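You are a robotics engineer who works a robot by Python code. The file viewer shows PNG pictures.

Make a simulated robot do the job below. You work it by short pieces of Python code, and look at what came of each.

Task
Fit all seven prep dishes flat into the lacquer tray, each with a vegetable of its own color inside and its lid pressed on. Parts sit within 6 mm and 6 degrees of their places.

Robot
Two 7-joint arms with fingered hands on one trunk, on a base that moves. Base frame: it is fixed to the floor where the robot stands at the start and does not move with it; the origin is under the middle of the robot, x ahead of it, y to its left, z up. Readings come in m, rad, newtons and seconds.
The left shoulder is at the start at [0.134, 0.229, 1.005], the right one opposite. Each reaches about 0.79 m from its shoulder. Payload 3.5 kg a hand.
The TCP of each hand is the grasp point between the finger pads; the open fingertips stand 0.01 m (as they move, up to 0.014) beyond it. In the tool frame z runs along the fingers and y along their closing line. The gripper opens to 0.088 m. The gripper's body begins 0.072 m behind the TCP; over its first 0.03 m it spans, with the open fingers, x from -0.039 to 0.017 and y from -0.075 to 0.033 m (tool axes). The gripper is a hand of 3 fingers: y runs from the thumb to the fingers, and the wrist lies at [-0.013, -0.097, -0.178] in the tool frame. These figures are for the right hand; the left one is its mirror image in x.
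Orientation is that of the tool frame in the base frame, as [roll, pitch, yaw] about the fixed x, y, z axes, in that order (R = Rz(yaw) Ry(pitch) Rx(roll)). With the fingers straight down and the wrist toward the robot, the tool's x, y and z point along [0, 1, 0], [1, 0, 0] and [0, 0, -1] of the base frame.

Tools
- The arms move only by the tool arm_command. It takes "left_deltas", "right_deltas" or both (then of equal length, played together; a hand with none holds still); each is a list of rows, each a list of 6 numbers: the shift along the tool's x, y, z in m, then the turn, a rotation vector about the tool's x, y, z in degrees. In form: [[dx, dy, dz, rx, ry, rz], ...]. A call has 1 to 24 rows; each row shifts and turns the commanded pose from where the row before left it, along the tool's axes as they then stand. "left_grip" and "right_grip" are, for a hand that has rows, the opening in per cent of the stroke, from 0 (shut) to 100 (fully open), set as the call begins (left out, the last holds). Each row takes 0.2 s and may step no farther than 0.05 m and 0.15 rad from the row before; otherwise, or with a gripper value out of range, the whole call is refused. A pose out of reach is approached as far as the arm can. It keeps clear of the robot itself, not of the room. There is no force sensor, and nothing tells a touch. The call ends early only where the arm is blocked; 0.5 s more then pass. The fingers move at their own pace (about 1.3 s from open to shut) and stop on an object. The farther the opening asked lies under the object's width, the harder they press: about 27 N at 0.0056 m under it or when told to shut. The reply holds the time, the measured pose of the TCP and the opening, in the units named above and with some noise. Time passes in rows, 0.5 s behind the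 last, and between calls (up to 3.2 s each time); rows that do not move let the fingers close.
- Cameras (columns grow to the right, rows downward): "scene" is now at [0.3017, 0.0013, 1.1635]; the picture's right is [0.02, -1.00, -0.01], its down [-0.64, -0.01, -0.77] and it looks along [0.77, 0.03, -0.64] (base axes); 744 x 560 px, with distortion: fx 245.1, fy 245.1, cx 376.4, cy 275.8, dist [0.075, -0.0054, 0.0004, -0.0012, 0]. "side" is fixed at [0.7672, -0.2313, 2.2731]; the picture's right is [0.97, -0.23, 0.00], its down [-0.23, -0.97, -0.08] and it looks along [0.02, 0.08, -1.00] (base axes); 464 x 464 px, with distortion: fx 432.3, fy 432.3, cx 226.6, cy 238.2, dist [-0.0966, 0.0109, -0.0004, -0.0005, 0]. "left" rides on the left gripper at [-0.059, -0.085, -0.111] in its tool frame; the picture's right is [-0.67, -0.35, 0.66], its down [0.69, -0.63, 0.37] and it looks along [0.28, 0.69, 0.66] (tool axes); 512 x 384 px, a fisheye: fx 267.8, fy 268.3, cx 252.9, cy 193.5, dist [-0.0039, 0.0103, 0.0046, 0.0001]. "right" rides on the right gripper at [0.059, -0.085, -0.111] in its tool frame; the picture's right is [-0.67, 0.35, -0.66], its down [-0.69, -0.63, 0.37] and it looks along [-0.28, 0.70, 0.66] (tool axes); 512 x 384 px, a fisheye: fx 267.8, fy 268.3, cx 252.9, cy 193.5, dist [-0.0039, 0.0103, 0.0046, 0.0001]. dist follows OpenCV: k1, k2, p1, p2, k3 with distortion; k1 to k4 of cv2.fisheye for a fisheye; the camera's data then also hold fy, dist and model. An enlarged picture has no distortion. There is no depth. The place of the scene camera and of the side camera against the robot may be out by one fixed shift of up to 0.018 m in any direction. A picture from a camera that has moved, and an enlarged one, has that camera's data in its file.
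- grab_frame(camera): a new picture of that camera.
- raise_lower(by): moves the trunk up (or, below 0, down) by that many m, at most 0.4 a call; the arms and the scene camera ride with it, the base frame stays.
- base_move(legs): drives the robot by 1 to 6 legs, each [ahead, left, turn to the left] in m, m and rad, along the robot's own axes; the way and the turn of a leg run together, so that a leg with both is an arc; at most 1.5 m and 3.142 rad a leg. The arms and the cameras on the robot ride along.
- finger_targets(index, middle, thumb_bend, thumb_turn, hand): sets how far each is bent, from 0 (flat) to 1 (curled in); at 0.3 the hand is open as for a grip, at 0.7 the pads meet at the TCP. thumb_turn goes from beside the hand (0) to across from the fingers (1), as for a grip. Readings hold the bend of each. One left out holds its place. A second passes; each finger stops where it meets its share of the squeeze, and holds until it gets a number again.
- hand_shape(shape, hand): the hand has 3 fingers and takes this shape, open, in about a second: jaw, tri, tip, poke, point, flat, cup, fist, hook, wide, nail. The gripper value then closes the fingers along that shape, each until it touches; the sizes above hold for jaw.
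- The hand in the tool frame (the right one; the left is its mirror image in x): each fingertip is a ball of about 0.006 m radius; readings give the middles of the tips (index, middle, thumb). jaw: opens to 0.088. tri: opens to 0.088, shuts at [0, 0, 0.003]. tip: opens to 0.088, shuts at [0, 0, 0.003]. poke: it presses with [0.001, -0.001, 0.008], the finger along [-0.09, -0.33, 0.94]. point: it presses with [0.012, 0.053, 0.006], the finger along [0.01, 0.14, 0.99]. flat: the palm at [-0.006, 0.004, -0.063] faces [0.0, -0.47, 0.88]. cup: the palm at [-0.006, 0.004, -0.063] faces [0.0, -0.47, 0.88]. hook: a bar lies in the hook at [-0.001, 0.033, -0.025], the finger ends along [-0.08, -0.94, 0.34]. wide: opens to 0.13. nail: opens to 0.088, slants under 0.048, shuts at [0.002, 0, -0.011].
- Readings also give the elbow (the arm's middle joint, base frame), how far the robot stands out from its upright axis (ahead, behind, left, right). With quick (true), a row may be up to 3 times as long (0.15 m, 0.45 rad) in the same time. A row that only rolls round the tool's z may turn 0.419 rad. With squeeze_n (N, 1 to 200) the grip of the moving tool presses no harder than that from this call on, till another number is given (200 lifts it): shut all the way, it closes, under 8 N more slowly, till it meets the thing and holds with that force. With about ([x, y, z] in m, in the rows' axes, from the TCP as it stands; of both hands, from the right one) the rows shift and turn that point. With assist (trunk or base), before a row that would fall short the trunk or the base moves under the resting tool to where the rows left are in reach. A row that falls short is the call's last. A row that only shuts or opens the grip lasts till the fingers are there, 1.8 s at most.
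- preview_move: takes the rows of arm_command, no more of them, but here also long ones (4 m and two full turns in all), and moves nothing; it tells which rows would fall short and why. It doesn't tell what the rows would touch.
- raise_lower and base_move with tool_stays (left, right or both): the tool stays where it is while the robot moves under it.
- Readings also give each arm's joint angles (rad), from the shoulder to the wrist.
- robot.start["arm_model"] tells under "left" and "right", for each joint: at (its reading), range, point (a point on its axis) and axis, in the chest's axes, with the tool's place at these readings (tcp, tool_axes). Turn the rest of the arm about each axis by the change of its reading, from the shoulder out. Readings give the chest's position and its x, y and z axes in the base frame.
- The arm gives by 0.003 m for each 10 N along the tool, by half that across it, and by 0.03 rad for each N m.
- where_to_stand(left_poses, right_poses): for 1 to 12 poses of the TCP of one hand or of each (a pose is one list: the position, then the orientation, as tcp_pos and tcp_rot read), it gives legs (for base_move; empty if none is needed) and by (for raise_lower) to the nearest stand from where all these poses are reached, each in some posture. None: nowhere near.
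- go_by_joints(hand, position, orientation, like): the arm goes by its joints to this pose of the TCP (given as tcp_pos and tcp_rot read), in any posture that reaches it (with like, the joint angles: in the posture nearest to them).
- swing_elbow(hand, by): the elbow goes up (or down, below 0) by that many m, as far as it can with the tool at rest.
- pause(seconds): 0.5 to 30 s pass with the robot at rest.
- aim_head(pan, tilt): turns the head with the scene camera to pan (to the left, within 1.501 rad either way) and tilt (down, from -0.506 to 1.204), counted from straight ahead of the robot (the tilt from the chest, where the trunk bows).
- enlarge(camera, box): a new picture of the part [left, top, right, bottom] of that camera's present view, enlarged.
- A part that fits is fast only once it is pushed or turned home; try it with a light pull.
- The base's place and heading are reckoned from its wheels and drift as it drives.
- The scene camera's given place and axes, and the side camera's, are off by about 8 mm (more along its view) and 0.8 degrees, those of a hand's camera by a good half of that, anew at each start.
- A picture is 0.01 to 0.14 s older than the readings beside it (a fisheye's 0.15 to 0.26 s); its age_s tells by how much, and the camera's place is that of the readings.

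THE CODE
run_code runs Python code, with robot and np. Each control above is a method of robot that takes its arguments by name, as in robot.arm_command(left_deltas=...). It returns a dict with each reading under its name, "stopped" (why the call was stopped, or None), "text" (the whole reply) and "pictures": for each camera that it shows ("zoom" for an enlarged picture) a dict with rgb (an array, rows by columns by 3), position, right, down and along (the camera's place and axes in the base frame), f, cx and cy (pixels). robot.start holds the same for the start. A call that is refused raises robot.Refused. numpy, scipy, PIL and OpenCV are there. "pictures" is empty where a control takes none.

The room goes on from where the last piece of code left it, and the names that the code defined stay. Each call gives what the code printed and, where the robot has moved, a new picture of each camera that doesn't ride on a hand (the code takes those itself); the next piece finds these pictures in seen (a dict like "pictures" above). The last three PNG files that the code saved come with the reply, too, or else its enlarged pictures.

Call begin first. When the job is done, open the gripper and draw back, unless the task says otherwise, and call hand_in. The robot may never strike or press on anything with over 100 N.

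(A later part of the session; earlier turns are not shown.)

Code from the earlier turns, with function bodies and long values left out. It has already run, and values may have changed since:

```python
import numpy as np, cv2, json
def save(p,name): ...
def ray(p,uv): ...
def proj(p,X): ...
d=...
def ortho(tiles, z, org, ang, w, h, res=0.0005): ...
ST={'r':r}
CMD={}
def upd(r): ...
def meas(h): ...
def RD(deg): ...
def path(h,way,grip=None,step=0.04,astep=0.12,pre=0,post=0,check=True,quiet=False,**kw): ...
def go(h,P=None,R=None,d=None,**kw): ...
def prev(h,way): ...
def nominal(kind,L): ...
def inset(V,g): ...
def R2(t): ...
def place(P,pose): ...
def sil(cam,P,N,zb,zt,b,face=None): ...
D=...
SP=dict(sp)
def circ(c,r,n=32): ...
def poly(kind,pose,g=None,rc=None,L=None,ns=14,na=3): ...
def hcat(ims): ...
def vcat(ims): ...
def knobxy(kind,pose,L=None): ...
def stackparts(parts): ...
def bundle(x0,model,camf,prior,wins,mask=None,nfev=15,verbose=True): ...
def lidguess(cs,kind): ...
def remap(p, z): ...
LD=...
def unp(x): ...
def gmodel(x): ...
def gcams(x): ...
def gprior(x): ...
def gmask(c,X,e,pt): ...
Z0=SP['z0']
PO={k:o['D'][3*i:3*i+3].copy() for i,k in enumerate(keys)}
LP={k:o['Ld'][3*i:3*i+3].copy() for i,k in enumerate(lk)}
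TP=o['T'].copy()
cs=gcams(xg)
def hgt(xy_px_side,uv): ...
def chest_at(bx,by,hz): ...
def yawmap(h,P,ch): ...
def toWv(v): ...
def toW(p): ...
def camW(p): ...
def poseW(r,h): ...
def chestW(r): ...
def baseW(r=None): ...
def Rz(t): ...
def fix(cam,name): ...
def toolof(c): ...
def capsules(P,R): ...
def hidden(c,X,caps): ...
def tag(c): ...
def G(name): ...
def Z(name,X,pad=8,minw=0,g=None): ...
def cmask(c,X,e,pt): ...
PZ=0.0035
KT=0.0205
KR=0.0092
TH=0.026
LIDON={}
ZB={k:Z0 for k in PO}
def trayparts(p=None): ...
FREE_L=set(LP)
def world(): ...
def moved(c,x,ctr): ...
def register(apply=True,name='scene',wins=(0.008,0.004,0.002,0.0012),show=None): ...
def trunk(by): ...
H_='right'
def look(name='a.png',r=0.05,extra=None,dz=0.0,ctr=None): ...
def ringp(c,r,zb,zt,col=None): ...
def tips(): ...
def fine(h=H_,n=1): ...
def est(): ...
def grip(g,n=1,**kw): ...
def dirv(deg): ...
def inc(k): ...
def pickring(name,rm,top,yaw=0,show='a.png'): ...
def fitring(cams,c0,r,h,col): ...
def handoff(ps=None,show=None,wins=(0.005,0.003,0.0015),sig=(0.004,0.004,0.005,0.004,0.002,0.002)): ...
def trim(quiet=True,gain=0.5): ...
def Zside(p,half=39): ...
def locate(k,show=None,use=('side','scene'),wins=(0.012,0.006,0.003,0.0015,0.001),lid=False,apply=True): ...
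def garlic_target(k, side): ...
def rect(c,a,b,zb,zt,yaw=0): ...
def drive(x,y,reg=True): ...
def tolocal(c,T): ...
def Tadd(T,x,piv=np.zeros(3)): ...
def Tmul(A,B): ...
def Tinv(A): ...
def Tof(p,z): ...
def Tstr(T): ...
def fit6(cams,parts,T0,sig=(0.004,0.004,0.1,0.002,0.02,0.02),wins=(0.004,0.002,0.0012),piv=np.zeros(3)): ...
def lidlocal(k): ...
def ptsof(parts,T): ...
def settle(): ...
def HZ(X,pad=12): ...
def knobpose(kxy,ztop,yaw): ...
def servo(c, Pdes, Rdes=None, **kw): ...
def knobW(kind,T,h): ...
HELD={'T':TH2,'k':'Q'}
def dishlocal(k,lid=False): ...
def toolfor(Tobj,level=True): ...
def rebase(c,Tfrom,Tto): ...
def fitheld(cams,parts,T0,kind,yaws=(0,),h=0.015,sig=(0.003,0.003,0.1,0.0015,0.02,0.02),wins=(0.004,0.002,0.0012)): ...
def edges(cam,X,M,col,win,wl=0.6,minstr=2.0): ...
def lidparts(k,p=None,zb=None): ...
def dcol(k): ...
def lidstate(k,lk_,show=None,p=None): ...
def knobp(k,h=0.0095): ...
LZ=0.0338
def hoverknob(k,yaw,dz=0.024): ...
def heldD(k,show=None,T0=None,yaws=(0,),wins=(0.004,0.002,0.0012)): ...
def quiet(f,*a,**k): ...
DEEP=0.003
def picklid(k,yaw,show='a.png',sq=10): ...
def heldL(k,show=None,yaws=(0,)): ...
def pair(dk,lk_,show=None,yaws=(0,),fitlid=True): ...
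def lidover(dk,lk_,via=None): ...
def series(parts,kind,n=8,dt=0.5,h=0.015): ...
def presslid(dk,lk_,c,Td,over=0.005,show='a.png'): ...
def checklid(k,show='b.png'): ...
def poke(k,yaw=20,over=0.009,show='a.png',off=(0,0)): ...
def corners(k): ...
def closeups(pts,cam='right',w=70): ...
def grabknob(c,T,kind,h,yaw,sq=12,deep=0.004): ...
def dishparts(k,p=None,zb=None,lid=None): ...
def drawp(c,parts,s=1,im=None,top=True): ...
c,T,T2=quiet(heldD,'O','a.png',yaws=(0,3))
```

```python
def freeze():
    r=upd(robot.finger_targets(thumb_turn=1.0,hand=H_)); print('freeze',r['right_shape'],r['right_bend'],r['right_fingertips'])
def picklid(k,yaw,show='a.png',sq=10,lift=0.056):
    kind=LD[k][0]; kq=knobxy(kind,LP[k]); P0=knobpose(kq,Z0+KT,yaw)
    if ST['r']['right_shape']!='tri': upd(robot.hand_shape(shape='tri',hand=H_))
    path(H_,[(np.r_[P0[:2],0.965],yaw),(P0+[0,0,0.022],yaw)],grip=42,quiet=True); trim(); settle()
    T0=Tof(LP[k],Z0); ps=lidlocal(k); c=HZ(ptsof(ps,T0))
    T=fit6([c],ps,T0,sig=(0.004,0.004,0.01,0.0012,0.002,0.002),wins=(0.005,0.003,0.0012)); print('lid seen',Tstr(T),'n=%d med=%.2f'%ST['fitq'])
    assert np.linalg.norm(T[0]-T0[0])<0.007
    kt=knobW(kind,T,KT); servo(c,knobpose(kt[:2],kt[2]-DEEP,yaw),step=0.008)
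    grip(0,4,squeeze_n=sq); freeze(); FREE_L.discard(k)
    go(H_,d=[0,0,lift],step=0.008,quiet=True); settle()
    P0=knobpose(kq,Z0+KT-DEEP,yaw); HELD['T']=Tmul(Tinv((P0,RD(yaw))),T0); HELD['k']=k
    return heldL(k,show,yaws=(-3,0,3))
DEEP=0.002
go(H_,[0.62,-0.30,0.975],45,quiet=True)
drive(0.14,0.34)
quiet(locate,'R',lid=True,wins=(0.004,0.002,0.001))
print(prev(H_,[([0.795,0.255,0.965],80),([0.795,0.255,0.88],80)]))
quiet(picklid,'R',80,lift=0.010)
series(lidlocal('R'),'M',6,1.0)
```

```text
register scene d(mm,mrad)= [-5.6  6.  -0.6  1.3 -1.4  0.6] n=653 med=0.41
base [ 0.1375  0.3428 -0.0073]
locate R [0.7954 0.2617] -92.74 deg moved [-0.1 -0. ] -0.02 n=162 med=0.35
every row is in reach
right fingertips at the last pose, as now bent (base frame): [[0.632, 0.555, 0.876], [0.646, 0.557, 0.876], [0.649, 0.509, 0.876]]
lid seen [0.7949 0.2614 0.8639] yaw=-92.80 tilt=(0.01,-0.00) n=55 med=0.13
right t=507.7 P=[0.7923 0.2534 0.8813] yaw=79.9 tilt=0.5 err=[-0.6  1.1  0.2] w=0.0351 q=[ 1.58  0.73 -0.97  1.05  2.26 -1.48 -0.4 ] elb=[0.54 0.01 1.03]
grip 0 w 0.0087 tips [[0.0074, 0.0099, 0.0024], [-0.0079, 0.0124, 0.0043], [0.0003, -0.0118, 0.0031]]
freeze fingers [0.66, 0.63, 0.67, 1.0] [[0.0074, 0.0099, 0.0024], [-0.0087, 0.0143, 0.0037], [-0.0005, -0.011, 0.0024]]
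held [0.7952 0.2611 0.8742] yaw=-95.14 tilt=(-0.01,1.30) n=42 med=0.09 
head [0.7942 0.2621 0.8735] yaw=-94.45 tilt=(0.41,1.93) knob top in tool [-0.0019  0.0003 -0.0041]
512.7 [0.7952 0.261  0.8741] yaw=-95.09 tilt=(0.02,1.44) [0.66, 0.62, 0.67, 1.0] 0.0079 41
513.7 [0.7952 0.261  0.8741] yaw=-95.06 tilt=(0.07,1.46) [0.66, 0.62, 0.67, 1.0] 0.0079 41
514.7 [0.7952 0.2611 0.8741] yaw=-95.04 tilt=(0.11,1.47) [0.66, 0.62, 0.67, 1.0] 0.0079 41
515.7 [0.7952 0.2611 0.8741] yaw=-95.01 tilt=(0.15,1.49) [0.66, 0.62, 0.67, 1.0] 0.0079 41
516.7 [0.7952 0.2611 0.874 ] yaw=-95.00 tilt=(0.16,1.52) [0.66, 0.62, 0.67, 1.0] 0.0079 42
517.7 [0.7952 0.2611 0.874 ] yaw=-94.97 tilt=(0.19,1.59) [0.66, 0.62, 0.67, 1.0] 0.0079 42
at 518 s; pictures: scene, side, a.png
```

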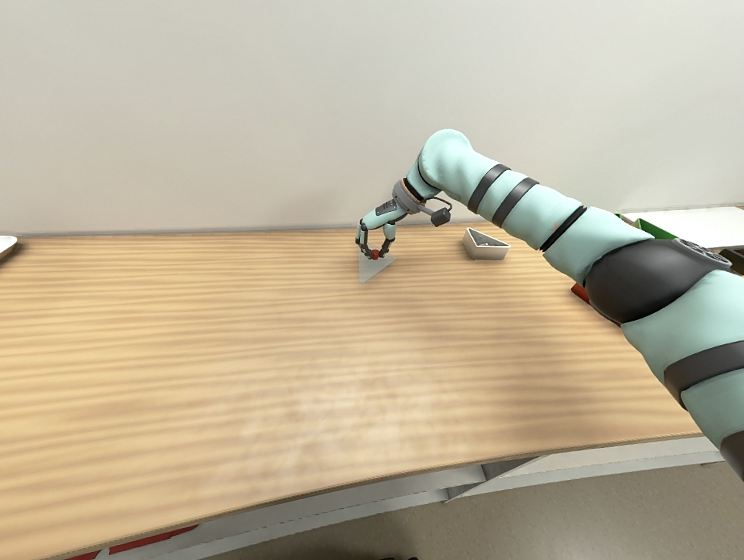

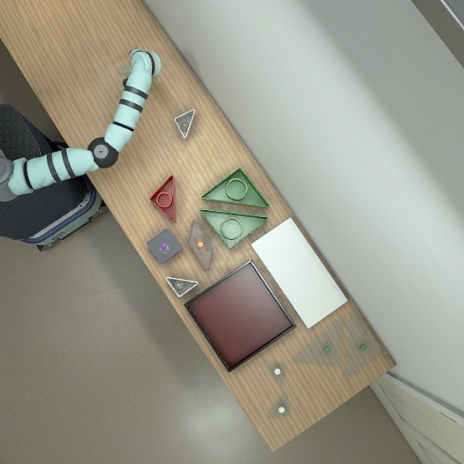

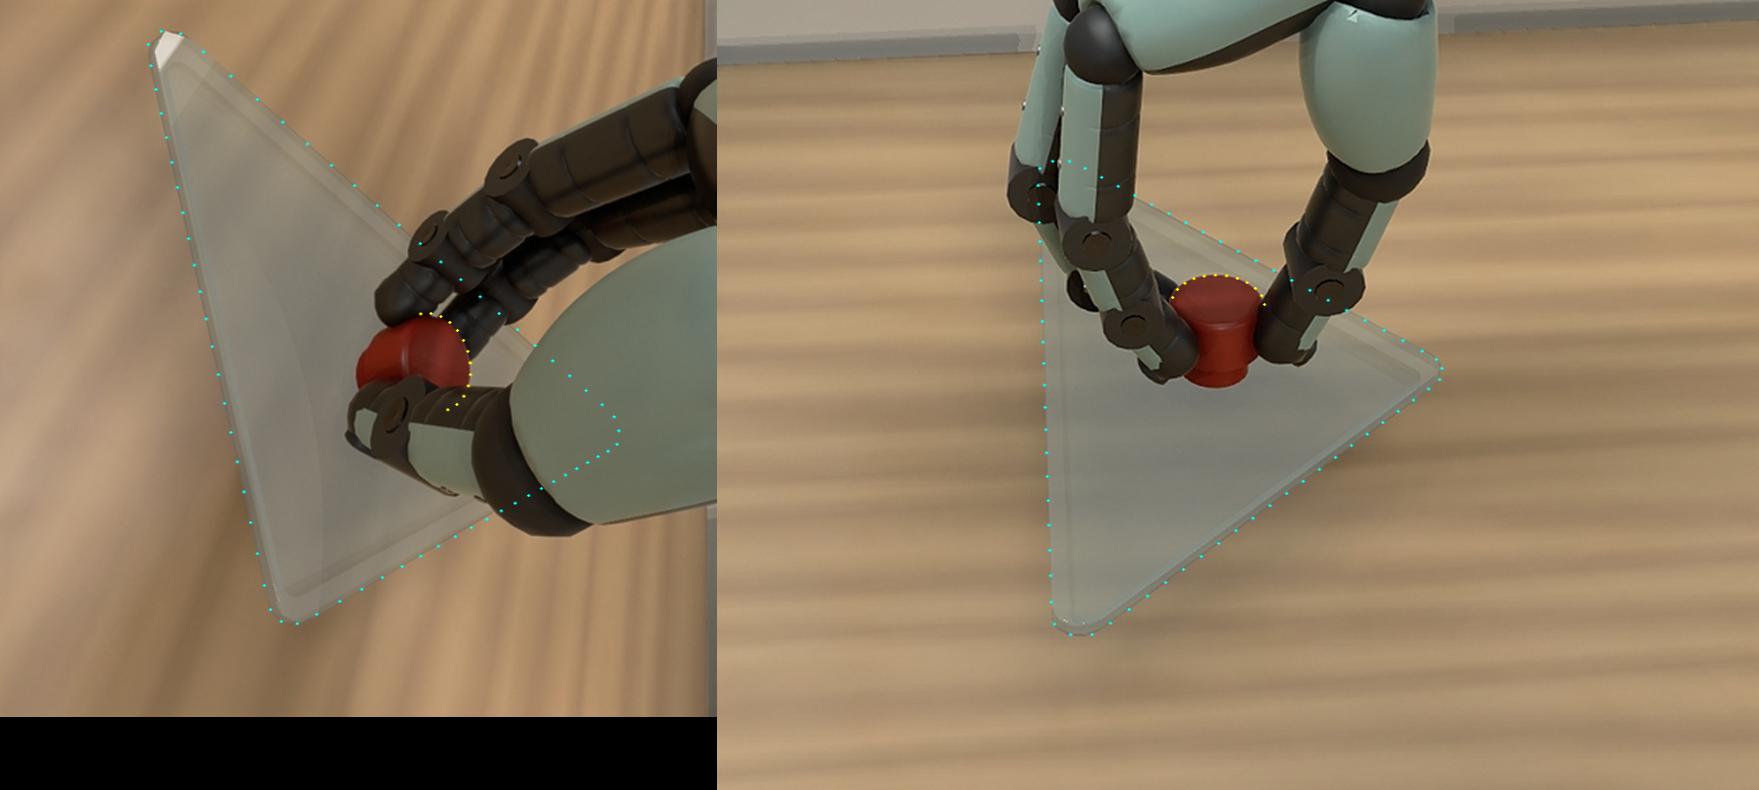

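```python
go(H_,d=[0,0,0.08],step=0.02,quiet=True)
go(H_,[0.68,0.10,0.975],0,quiet=True)
drive(0.09,0.10)
quiet(locate,'R',wins=(0.003,0.0015,0.001))
quiet(heldL,'R',None,(-2,0,2))
c,Td,Tl=quiet(lidover,'R','R')
```

```text
register scene d(mm,mrad)= [ 0.4 -6.1 -5.1  0.7  1.4 -1.2] n=1053 med=0.40
base [ 0.094   0.1045 -0.0024]
locate R [ 0.6204 -0.1683] 148.51 deg moved [-0.1  0.4] -0.05 n=112 med=0.19
held [ 0.6418 -0.1379  0.9579] yaw=-173.17 tilt=(2.61,0.22) n=43 med=0.08 
head [ 0.6406 -0.1369  0.9567] yaw=-172.49 tilt=(2.90,-1.23) knob top in tool [-0.0025  0.0003 -0.0041]
right t=526.8 P=[ 0.6118 -0.1666  0.9296] yaw=-38.0 tilt=2.6 err=[-4.  -3.9 -0.6] w=0.0074 q=[ 1.9   1.39 -1.48  2.17  1.83 -1.98  2.48] elb=[ 0.39 -0.36  1.15]
dish [ 0.6192 -0.1693  0.8637] yaw=148.37 tilt=(0.01,-0.01) n 45 65 
 predicted [0.001  0.0012 0.0496] yaw=0.25 tilt=(-0.01,0.07) 
 lid in dish [0.001  0.0018 0.0486] yaw=0.91 tilt=(-1.61,0.48) n=104 med=0.17
right t=528.7 P=[ 0.6167 -0.1622  0.924 ] yaw=-39.1 tilt=4.2 err=[-1.3 -0.9 -0. ] w=0.0074 q=[ 1.91  1.35 -1.51  2.13  1.85 -2.01  2.51] elb=[ 0.4  -0.35  1.15]
dish [ 0.6182 -0.1689  0.8646] yaw=148.41 tilt=(0.01,-0.01) n 43 63 
 predicted [-0.0006 -0.0007  0.042 ] yaw=-0.09 tilt=(0.11,0.19) 
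 lid in dish [-0.0006 -0.0007  0.0419] yaw=0.02 tilt=(-0.08,0.18) n=104 med=0.18
at 529 s; pictures: scene, side, a.png, b.png
```

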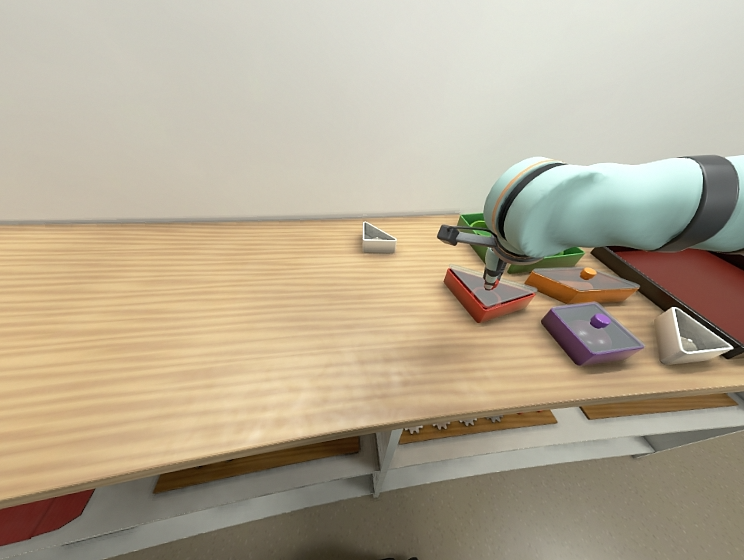

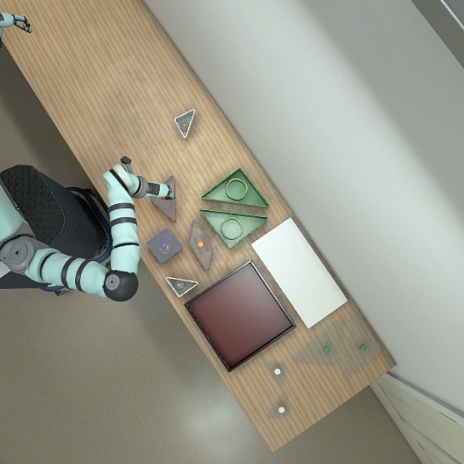

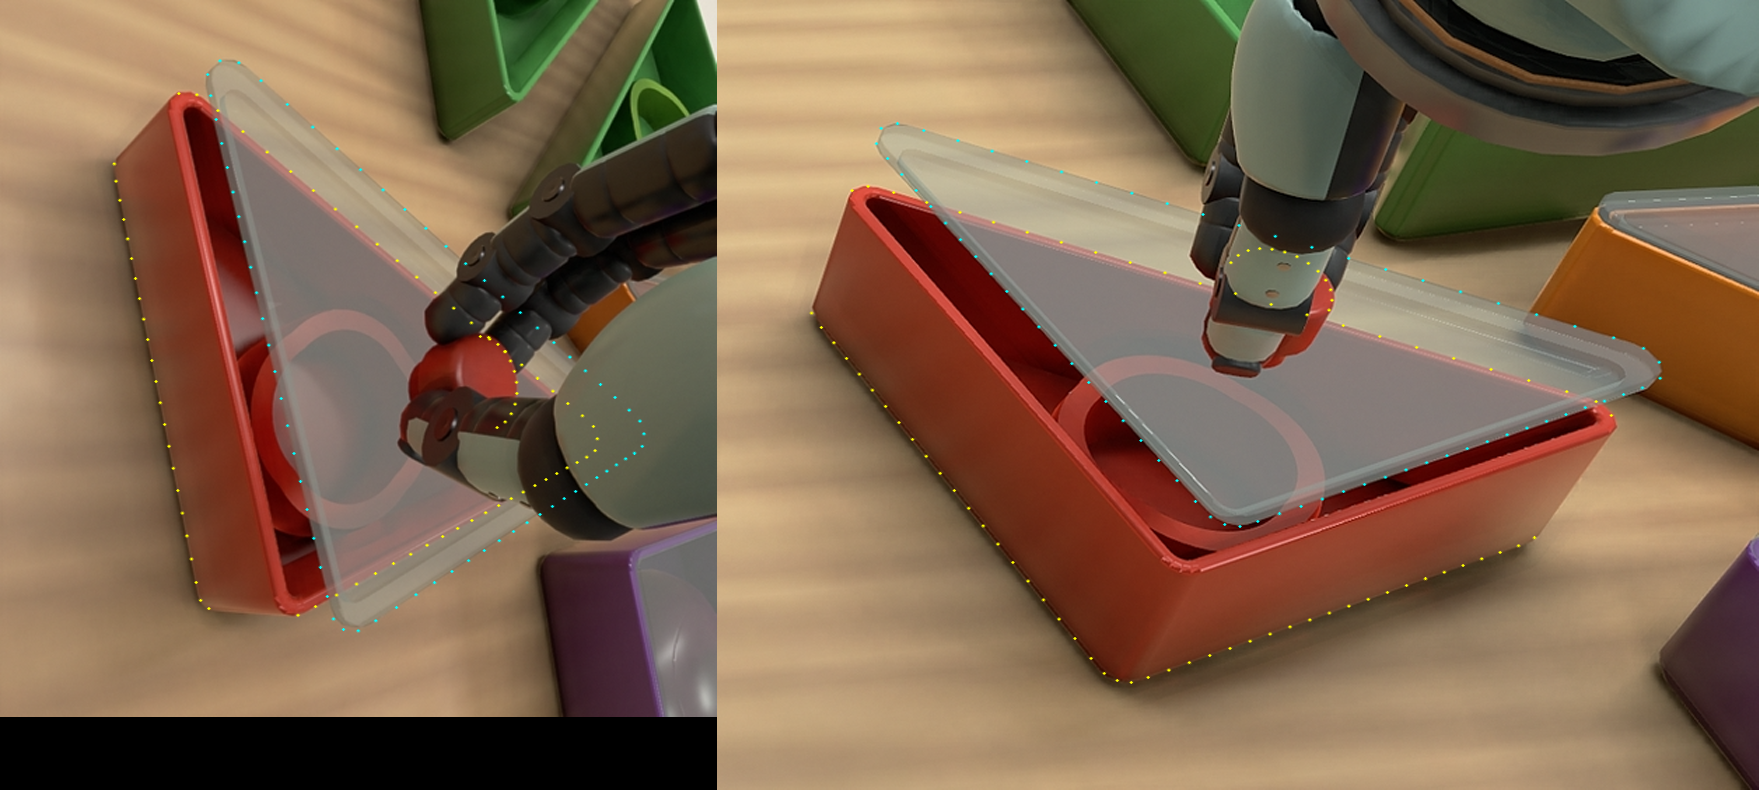

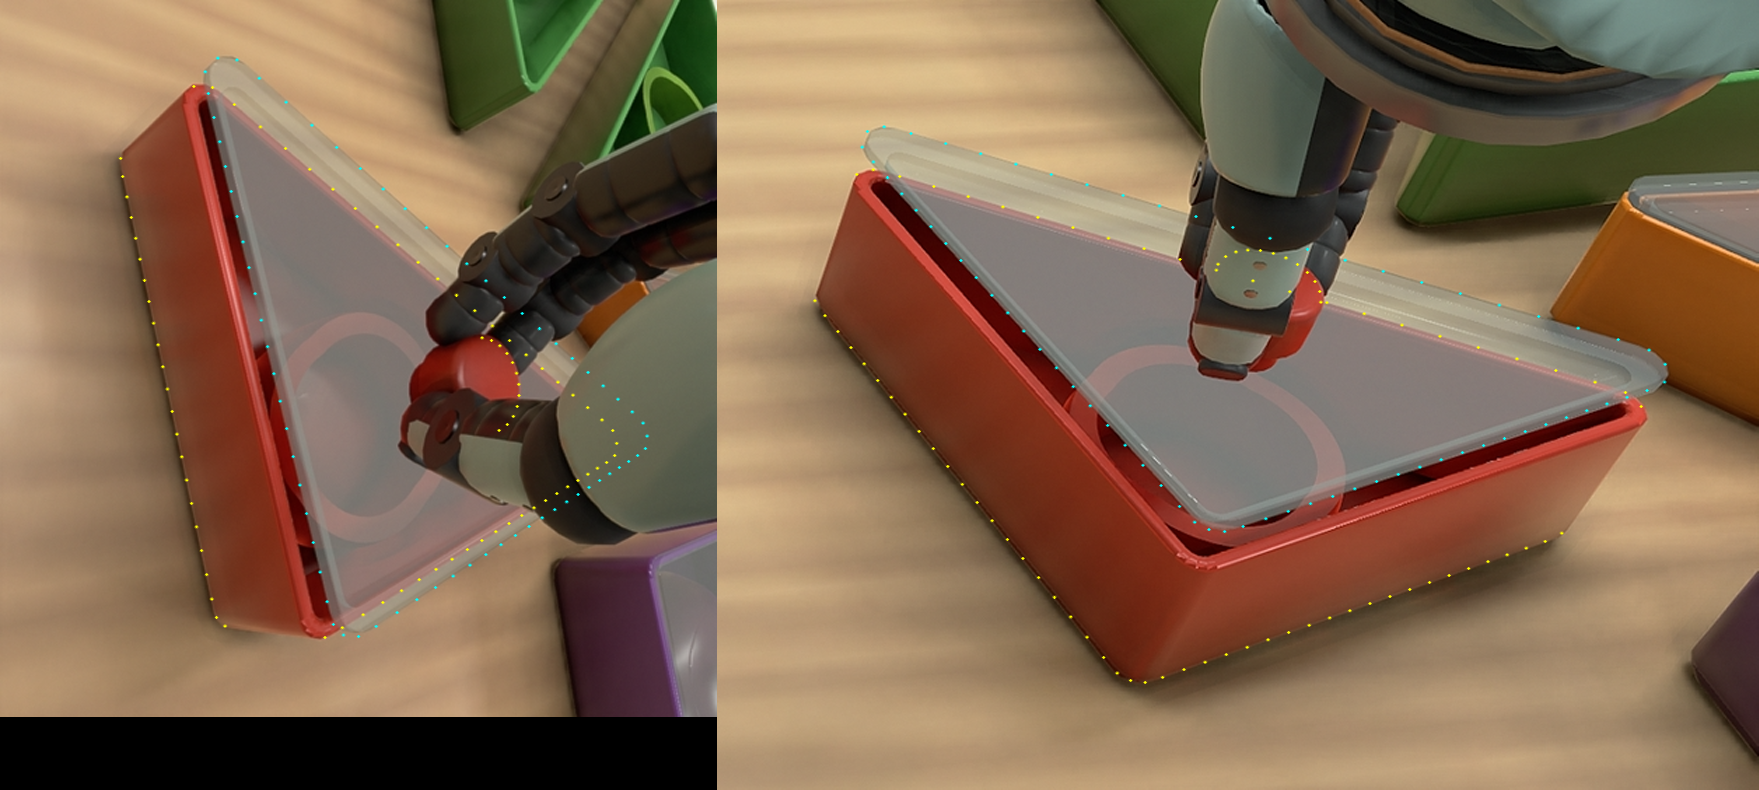

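```python
def seat(dk,c,Td,over=0.007,show='a.png'):
    Tt=toolfor((Td[0]+[0,0,LZ+0.003],Td[1])); servo(c,Tt[0],Tt[1],step=0.003,quiet=True)
    e0=meas(H_)[0][2]-CMD[H_][0][2]
    go(H_,d=[0,0,-0.003-over],step=0.0015,post=3,check=False,quiet=True)
    e1=meas(H_)[0][2]-CMD[H_][0][2]; print('give %.1f mm -> about %.0f N'%((e1-e0)*1000,(e1-e0)/0.0003))
    if show: look(show,r=0.09,dz=-0.02)
    go(H_,d=[0,0,over-0.001],step=0.002,quiet=True)
    grip(38,4); go(H_,d=[0,0,0.02],step=0.005,quiet=True); go(H_,d=[0,0,0.03],step=0.015,quiet=True)
    LIDON[dk]=HELD['k']
seat('R',c,Td); print(ST['r']['right_shape'])
go(H_,[0.58,-0.05,0.97],-10,quiet=True); settle()
quiet(locate,'R',wins=(0.006,0.003,0.0015,0.001)); quiet(checklid,'R')
```

```text
give 4.1 mm -> about 14 N
grip 38 w 0.0317 tips [[0.0074, 0.0226, 0.0027], [-0.008, 0.023, 0.0024], [0.0003, -0.0235, 0.0027]]
tri
locate R [ 0.6206 -0.1694] 148.72 deg moved [ 0.3 -1.1] 0.21 n=175 med=0.27
dish side [ 0.6193 -0.1714  0.8633] yaw=148.83 tilt=(0.00,0.00) 35 head [ 0.6203 -0.1683  0.8632] yaw=148.47 tilt=(0.00,-0.00) 
knob off (mm) [1.9 2.  0.5] n=16 med=0.04
at 539 s; pictures: scene, side, a.png, b.png
```

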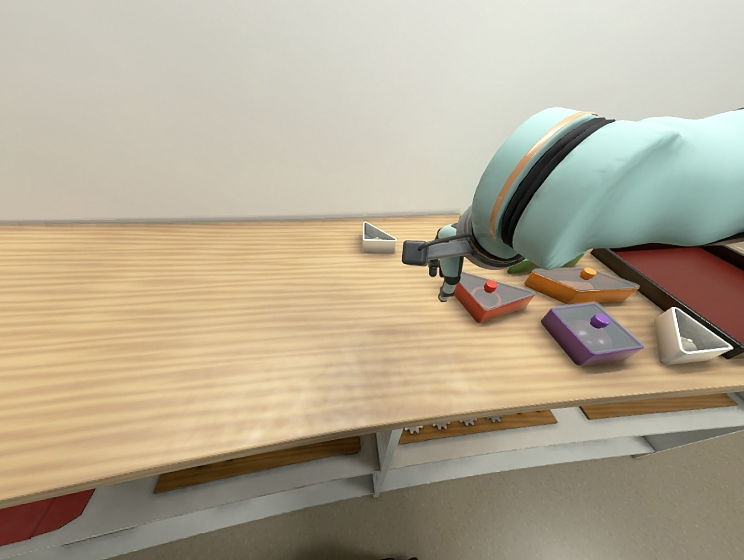

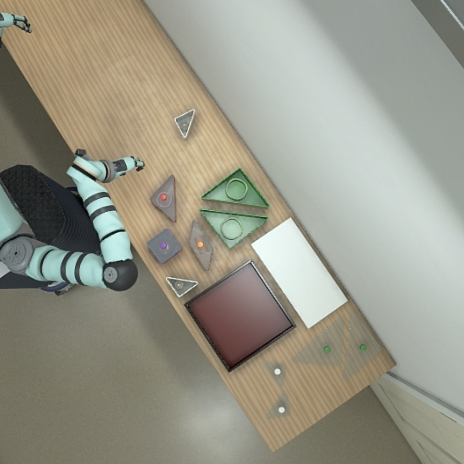

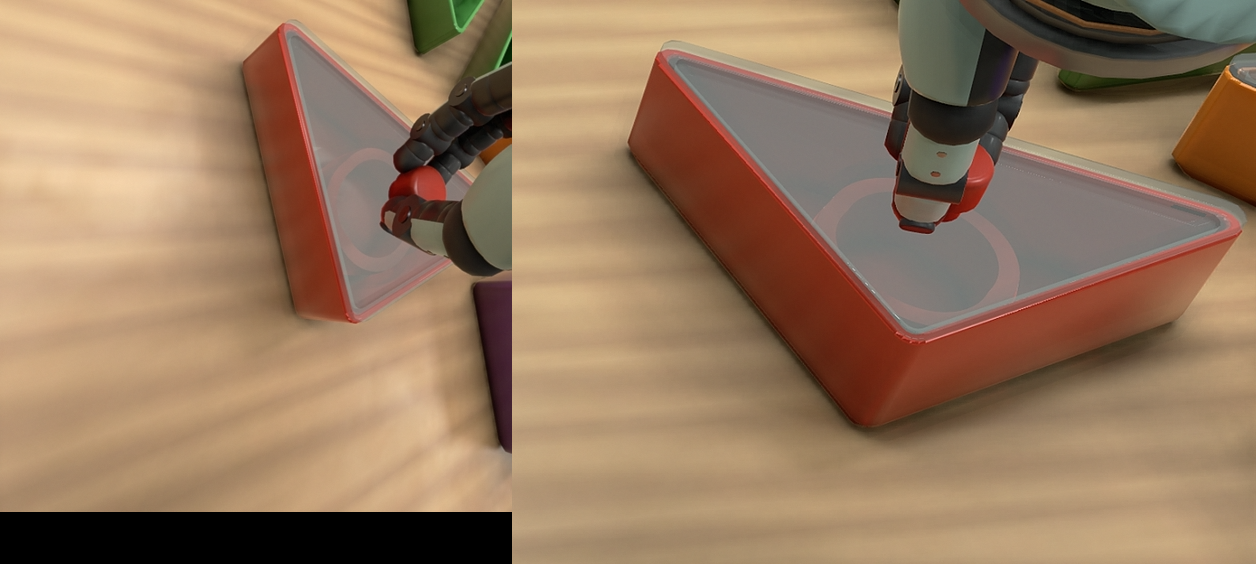

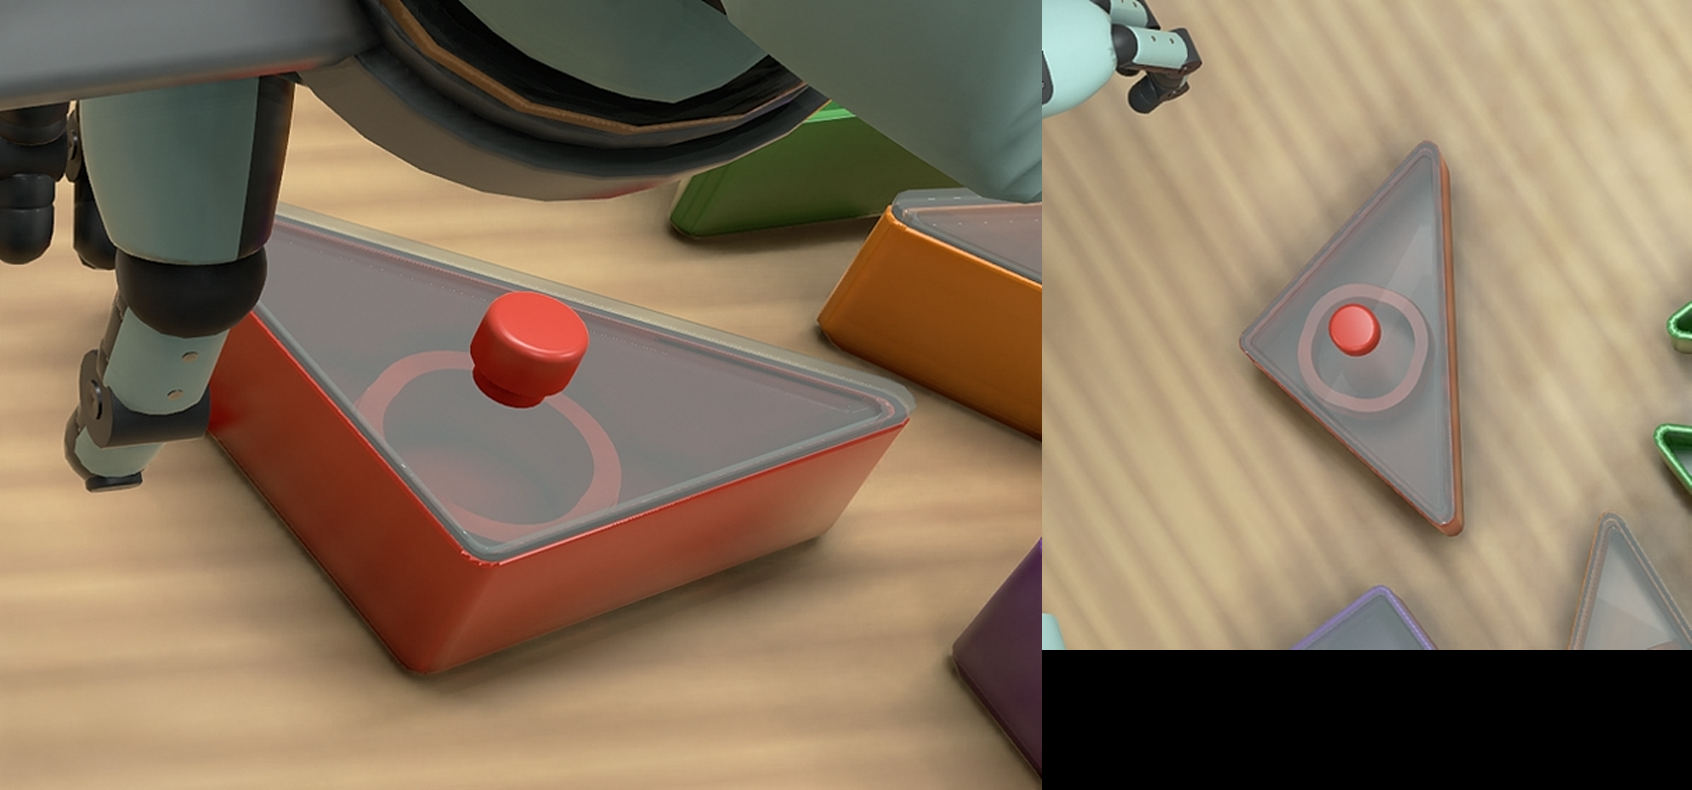

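```python
PO['R']=np.r_[0.6204,-0.1684,np.radians(148.5)]
def pulltest(k,yaw,show='a.png',lift=0.007,keep=False):
    if ST['r']['right_shape']!='tri': upd(robot.hand_shape(shape='tri',hand=H_))
    c,T=hoverknob(k,yaw)
    grabknob(c,T,D[k][0],LZ+KT,yaw,sq=12,deep=0.003); freeze()
    g=G(H_); HELD['T']=Tmul(Tinv((knobpose(inc(k),ZB[k]+LZ+KT-0.003,yaw),RD(yaw))),Tof(PO[k],ZB[k]))
    go(H_,d=[0,0,lift],step=0.001,quiet=True); settle()
    return look(show,r=0.09,dz=-0.02)
quiet(pulltest,'R',10)
```

```text
right t=543.6 P=[ 0.6138 -0.1662  0.9156] yaw=9.8 tilt=0.2 err=[-2.1 -1.5  0.6] w=0.0351 q=[ 1.5   1.63 -1.15  2.18  1.58 -1.2   1.24] elb=[ 0.32 -0.4   1.12]
grip 0 w 0.0083 tips [[0.0079, 0.0122, 0.0029], [-0.0066, 0.0131, 0.0041], [0.0003, -0.0109, 0.0029]]
freeze fingers [0.65, 0.63, 0.68, 1.0] [[0.0079, 0.0122, 0.0029], [-0.0066, 0.0131, 0.0041], [0.0003, -0.0109, 0.0029]]
at 549 s; pictures: scene, side, a.png
```

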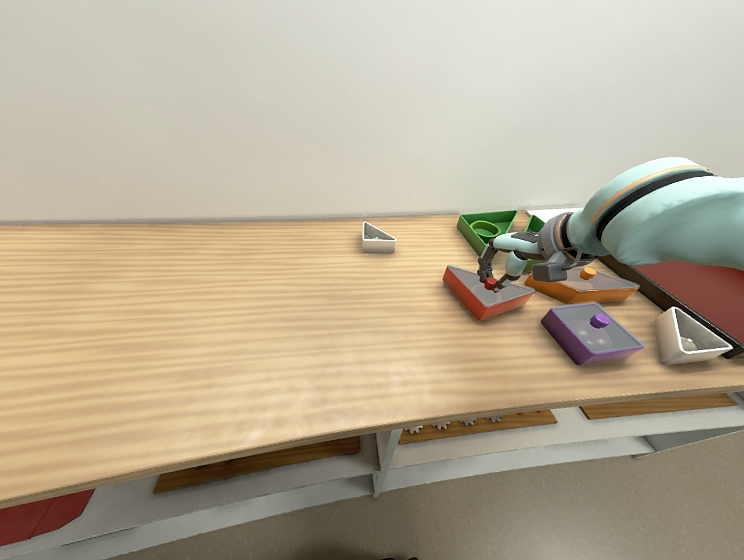

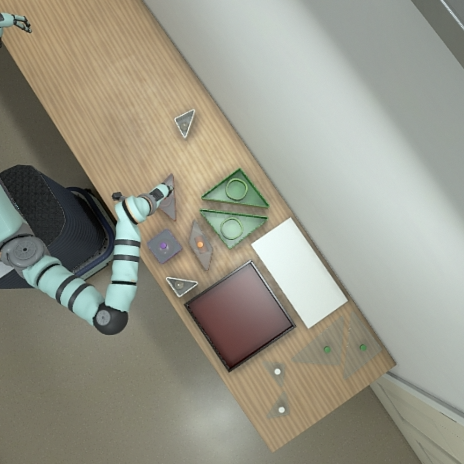

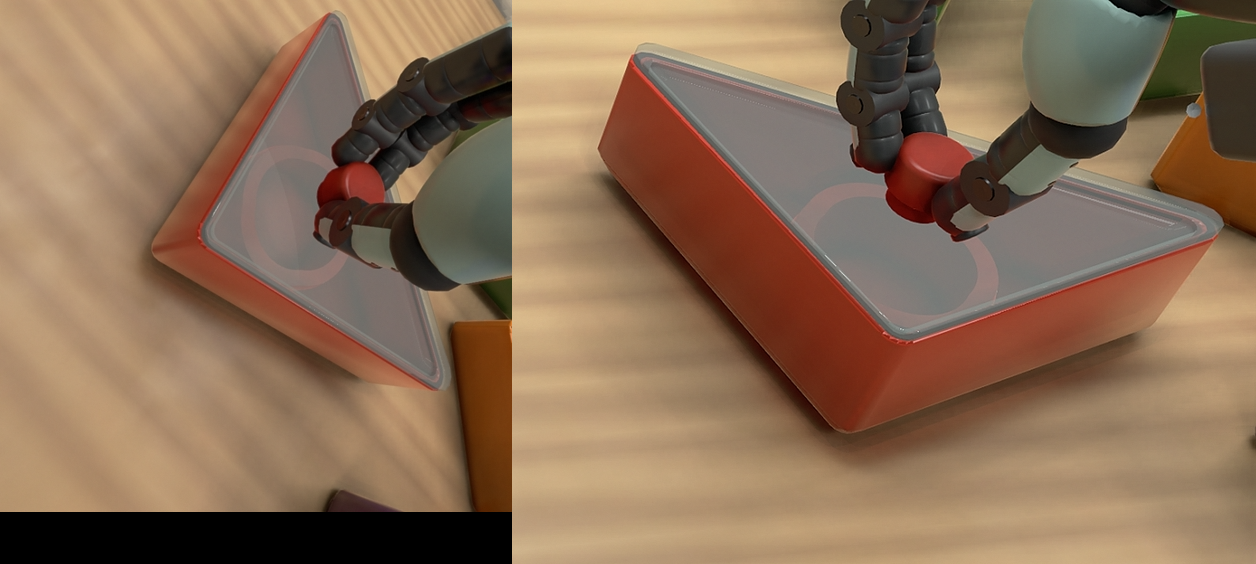

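```python
go(H_,d=[0,0,-0.007],step=0.002,quiet=True); grip(38,4); go(H_,d=[0,0,0.02],step=0.005,quiet=True); go(H_,d=[0,0,0.04],step=0.015,quiet=True)
tl=[Zside(np.r_[TP[:2]+[a,b],0.889],39) for a in (-0.1,0.1) for b in (-0.1,0.1)]
ims=[]
for a in (1,-1):
    row=[]
    for b in (1,-1):
        cc_=TP[:2]+R2(TP[2])@np.array([a*0.115,b*0.115])
        o_=ortho(tl,Z0+TH,cc_,TP[2],0.05,0.05,0.0001)
        for d_,col in ((0.120,(0,255,255)),(0.129,(255,255,0))):
            y=int(round(250-(a*d_-a*0.115)/0.0001)); x_=int(round(250-(b*d_-b*0.115)/0.0001))
            o_[y,::8]=col; o_[::8,x_]=col
        row.append(o_)
    ims.append(hcat(row))
save(vcat(ims),'a.png')
# brightness across each wall, averaged along it
o_=ortho(tl,Z0+TH,TP[:2],TP[2],0.28,0.28,0.0001).astype(float)
import matplotlib; matplotlib.use('Agg')
import matplotlib.pyplot as plt
fig,ax=plt.subplots(4,1,figsize=(10,10)); d=(1400-np.arange(300))*0.1
for i,(nm,pr) in enumerate([('far',o_[:300,700:2100].mean(1)),('near',o_[::-1][:300,700:2100].mean(1)),('left',o_[700:2100,:300].mean(0)),('right',o_[700:2100,::-1][:,:300].mean(0))]):
    for j,cn in enumerate('rgb'): ax[i].plot(d,pr[:,j],cn)
    ax[i].set_title(nm); ax[i].set_xticks(range(110,141,1)); ax[i].grid()
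plt.tight_layout(); plt.savefig('b.png')
```

```text
grip 38 w 0.0339 tips [[0.0077, 0.0233, 0.0029], [-0.0072, 0.0233, 0.0028], [0.0004, -0.0239, 0.0024]]
Traceback (most recent call last):
  File "code78", line 18, in <module>
    import matplotlib; matplotlib.use('Agg')
    ^^^^^^^^^^^^^^^^^
ModuleNotFoundError: No module named 'matplotlib'
at 554 s; pictures: scene, side, a.png
```

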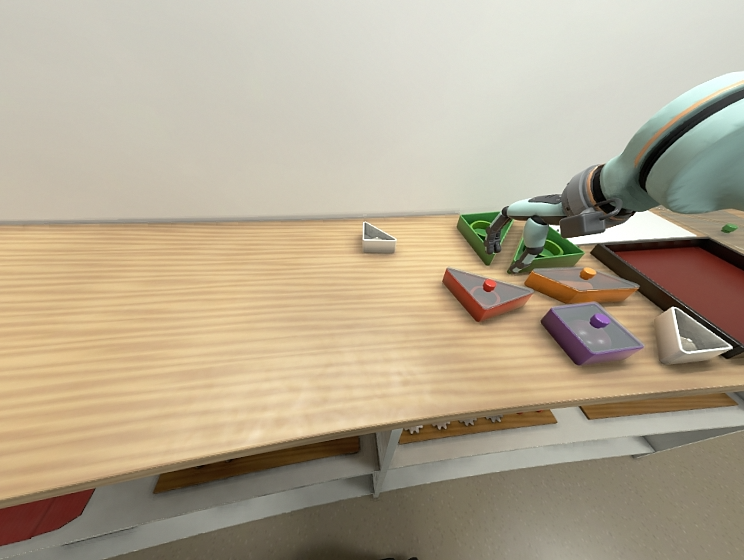

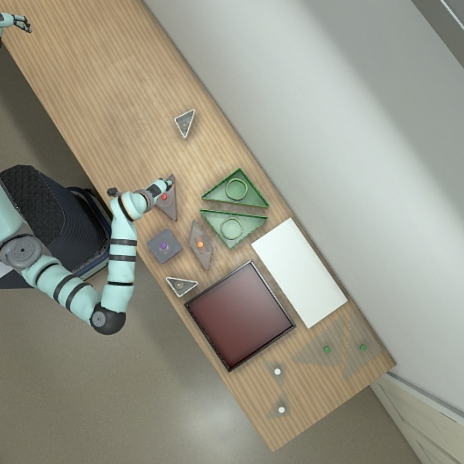

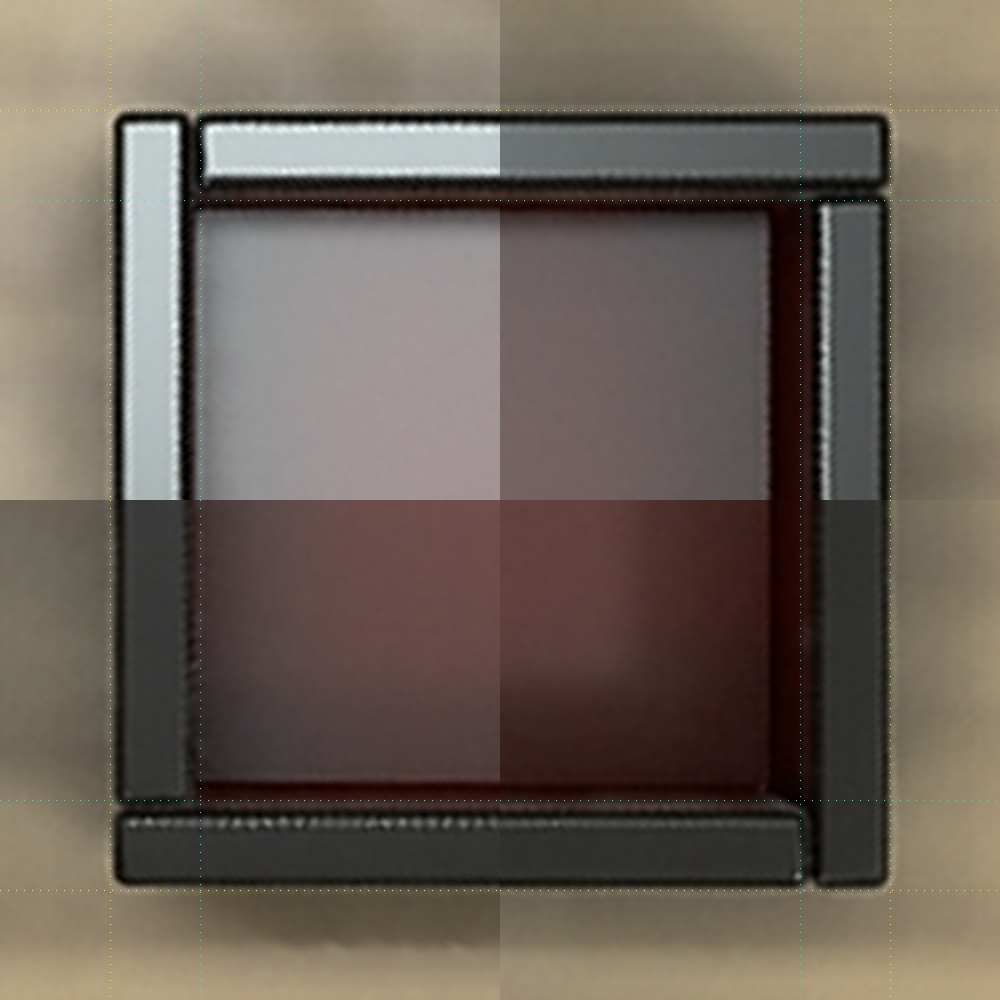

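```python
c_=cs[23]
for uv in [(100,100),(260,102),(440,104)]:
    d=ray(c_,uv)[0]; n=np.r_[dirv(np.degrees(TP[2])),0]; t=(0.121-(c_['position']-np.r_[TP[:2],0])@n)/(d@n); print((c_['position']+t*d)[2]-Z0)
for uv in [(500,193),(600,391)]:
    d=ray(c_,uv)[0]; n=np.r_[dirv(np.degrees(TP[2])-90),0]; t=(0.121-(c_['position']-np.r_[TP[:2],0])@n)/(d@n); print((c_['position']+t*d)[2]-Z0)
U=0.06
def uv2(pts): p=(np.array(pts,float).mean(0)-2)*U; return np.array([p[1],-p[0]])
NOM={'G1':np.r_[uv2([(4,0),(2,2),(4,4)]),np.radians(90)],'G2':np.r_[uv2([(0,4),(2,2),(4,4)]),np.radians(180)],
     'R':np.r_[uv2([(0,0),(2,0),(0,2)]),np.radians(135)],'Q':np.r_[uv2([(2,2),(1,1),(0,2),(1,3)]),np.radians(45)],
     'W1':np.r_[uv2([(0,2),(0,4),(1,3)]),np.radians(-90)],'W2':np.r_[uv2([(1,1),(3,1),(2,2)]),0.],
     'O':np.r_[uv2([(4,0),(2,0),(1,1),(3,1)]),np.radians(90)]}
TI=0.1208
def outl(k,p): return poly(D[k][0],p,ns=2,na=8)[0]
def gap(A,B):
    # separating distance of two convex outlines
    best=-1
    for P,Q in ((A,B),(B,A)):
        E=np.roll(P,-1,0)-P; N=np.c_[E[:,1],-E[:,0]]; N/=np.linalg.norm(N,axis=1,keepdims=True)
        best=max(best,((Q@N.T).min(0)-(P*N).sum(1)).max())
    return best
def gaps(S,k=None,thr=0.012):
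    out={}; O={a:outl(a,S[a]) for a in S}
    for a in S:
        if k and a!=k: continue
        for nm,v in (('far',TI-O[a][:,0].max()),('near',TI+O[a][:,0].min()),('left',TI-O[a][:,1].max()),('right',TI+O[a][:,1].min())):
            if v<thr: out[a+'|'+nm]=round(v*1000,1)
        for b in S:
            if b!=a and (k or b>a):
                v=gap(O[a],O[b])
                if v<thr: out[a+'|'+b]=round(v*1000,1)
    return {a:float(b) for a,b in out.items()}
print(gaps(NOM,thr=0.006))
SHF={'G1':(0.0012,-0.0014),'G2':(0.0014,-0.0012),'R':(-0.0014,0.0014),'O':(-0.0014,-0.0003),'W1':(0.0008,0.0014),'Q':(0.0004,0.0004),'W2':(-0.0004,-0.0004)}
TGT={k:NOM[k]+np.r_[SHF[k],0] for k in NOM}
print(gaps(TGT,thr=0.006))
def trayW(p): return np.r_[TP[:2]+R2(TP[2])@p[:2],p[2]+TP[2]]
def Wtray(p): return np.r_[R2(-TP[2])@(p[:2]-TP[:2]),p[2]-TP[2]]
o_=ortho(tl,Z0+TH,TP[:2],TP[2],0.28,0.28,0.0004)
for k in TGT:
    P=outl(k,TGT[k]); cv2.polylines(o_,[np.round(np.c_[350-P[:,1]/0.0004,350-P[:,0]/0.0004]).astype(np.int32)],True,(255,255,0),1)
    cv2.putText(o_,k,(int(340-TGT[k][1]/0.0004),int(350-TGT[k][0]/0.0004)),0,0.6,(255,255,255),1)
save(o_,'a.png')
```

```text
0.0027625480226929344
0.002797457353479249
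0.0030596053823463976
0.0068623945528381025
0.004367180290751782
{'G1|right': 1.7, 'G1|G2': 1.8, 'G1|W2': 1.8, 'G1|O': 1.8, 'G2|far': 1.7, 'G2|Q': 1.8, 'G2|W1': 1.8, 'R|near': 1.7, 'R|left': 1.7, 'Q|left': 4.3, 'Q|R': 1.8, 'Q|W1': 1.8, 'Q|W2': 1.8, 'W1|left': 1.7, 'O|near': 1.7, 'O|R': 1.8, 'O|W2': 1.8}
{'G1|right': 0.3, 'G1|G2': 2.1, 'G1|W2': 3.6, 'G1|O': 4.4, 'G2|far': 0.3, 'G2|Q': 3.6, 'G2|W1': 4.1, 'R|near': 0.3, 'R|left': 0.3, 'Q|left': 3.9, 'Q|R': 3.8, 'Q|W1': 2.8, 'Q|W2': 2.9, 'W1|left': 0.3, 'O|near': 0.3, 'O|R': 3.0, 'O|W2': 2.8}
at 554 s; pictures: a.png
```

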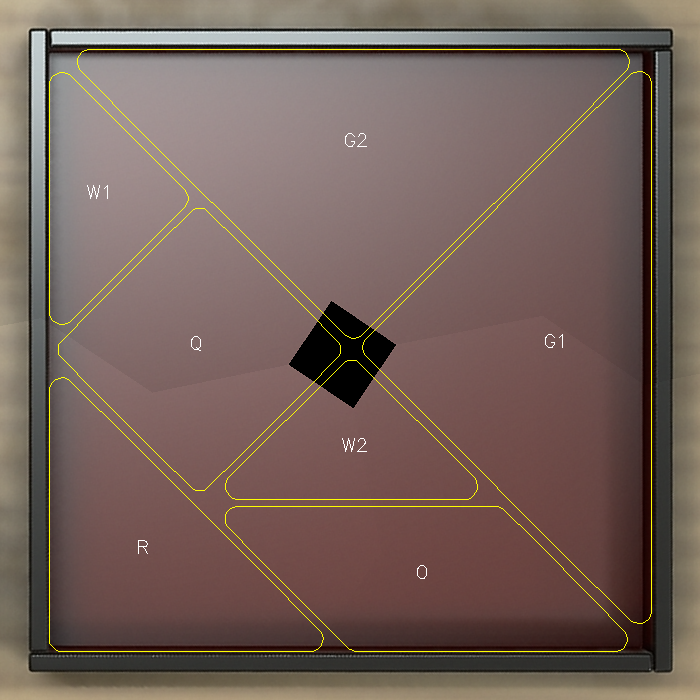

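```python
import inspect
locate('R',wins=(0.006,0.003,0.0015,0.001))
s=G('side'); h=G('scene')
save(hcat([s['rgb'],h['rgb']]),'a.png')
print(baseW(),CMD[H_][0],ST['r']['right_elbow'] if 'right_elbow' in ST['r'] else ST['r'].keys())
```

```text
locate R [ 0.6229 -0.1686] 150.06 deg moved [ 2.5 -0.2] 1.56 n=195 med=0.27
[ 0.094   0.1045 -0.0024] [ 0.6158 -0.1647  0.975 ] [0.4529, -0.2512, 1.1382]
at 554 s; pictures: a.png
```

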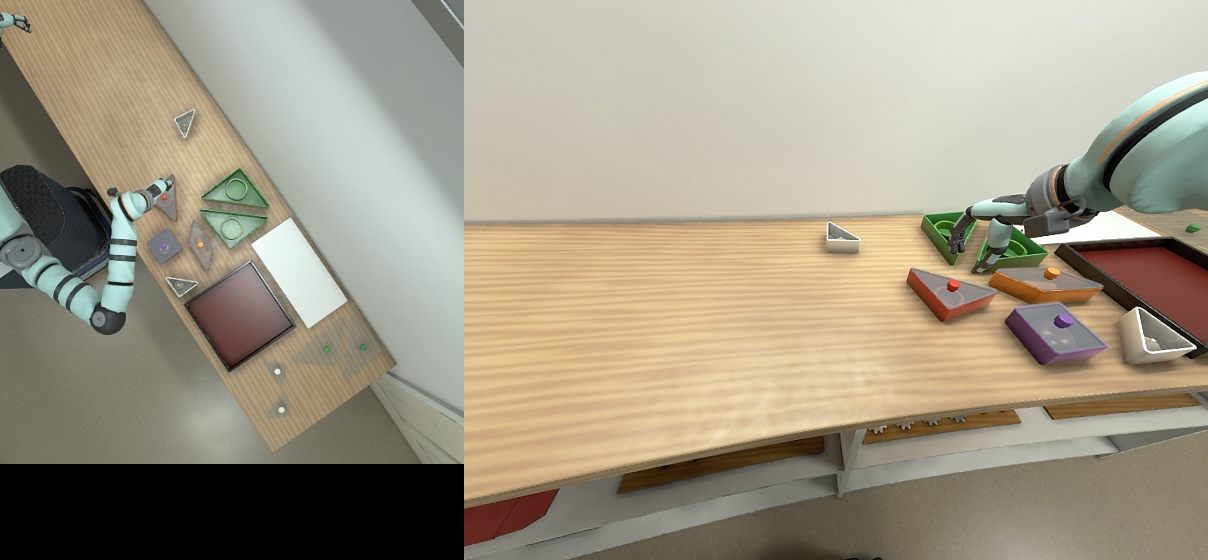

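```python
go(H_,[0.62,-0.15,0.98],15,quiet=True)
drive(0.13,-0.60)
for k in ('Ga','Gb','Wa','Wb'): locate(k,lid=True,wins=(0.004,0.002,0.001),show='a.png' if k=='Ga' else None)
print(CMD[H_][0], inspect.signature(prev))
kq=knobxy(LD['Ga'][0],LP['Ga']); print(kq)
for y in (15,25,35):
    print(y); prev(H_,[(np.r_[kq,0.965],y),(np.r_[kq,0.88],y)])
```

```text
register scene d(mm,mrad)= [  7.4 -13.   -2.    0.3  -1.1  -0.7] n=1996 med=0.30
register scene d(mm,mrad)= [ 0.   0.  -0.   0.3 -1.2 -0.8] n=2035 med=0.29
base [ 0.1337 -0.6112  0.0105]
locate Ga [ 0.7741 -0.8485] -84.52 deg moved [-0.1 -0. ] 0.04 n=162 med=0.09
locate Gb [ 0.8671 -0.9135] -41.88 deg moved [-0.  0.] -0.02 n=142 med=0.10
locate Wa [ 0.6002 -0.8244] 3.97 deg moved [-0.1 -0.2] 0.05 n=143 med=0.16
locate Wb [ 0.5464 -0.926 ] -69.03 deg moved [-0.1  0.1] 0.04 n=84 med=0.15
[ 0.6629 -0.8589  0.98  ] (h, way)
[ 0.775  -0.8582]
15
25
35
at 559 s; pictures: scene, side, a.png
```

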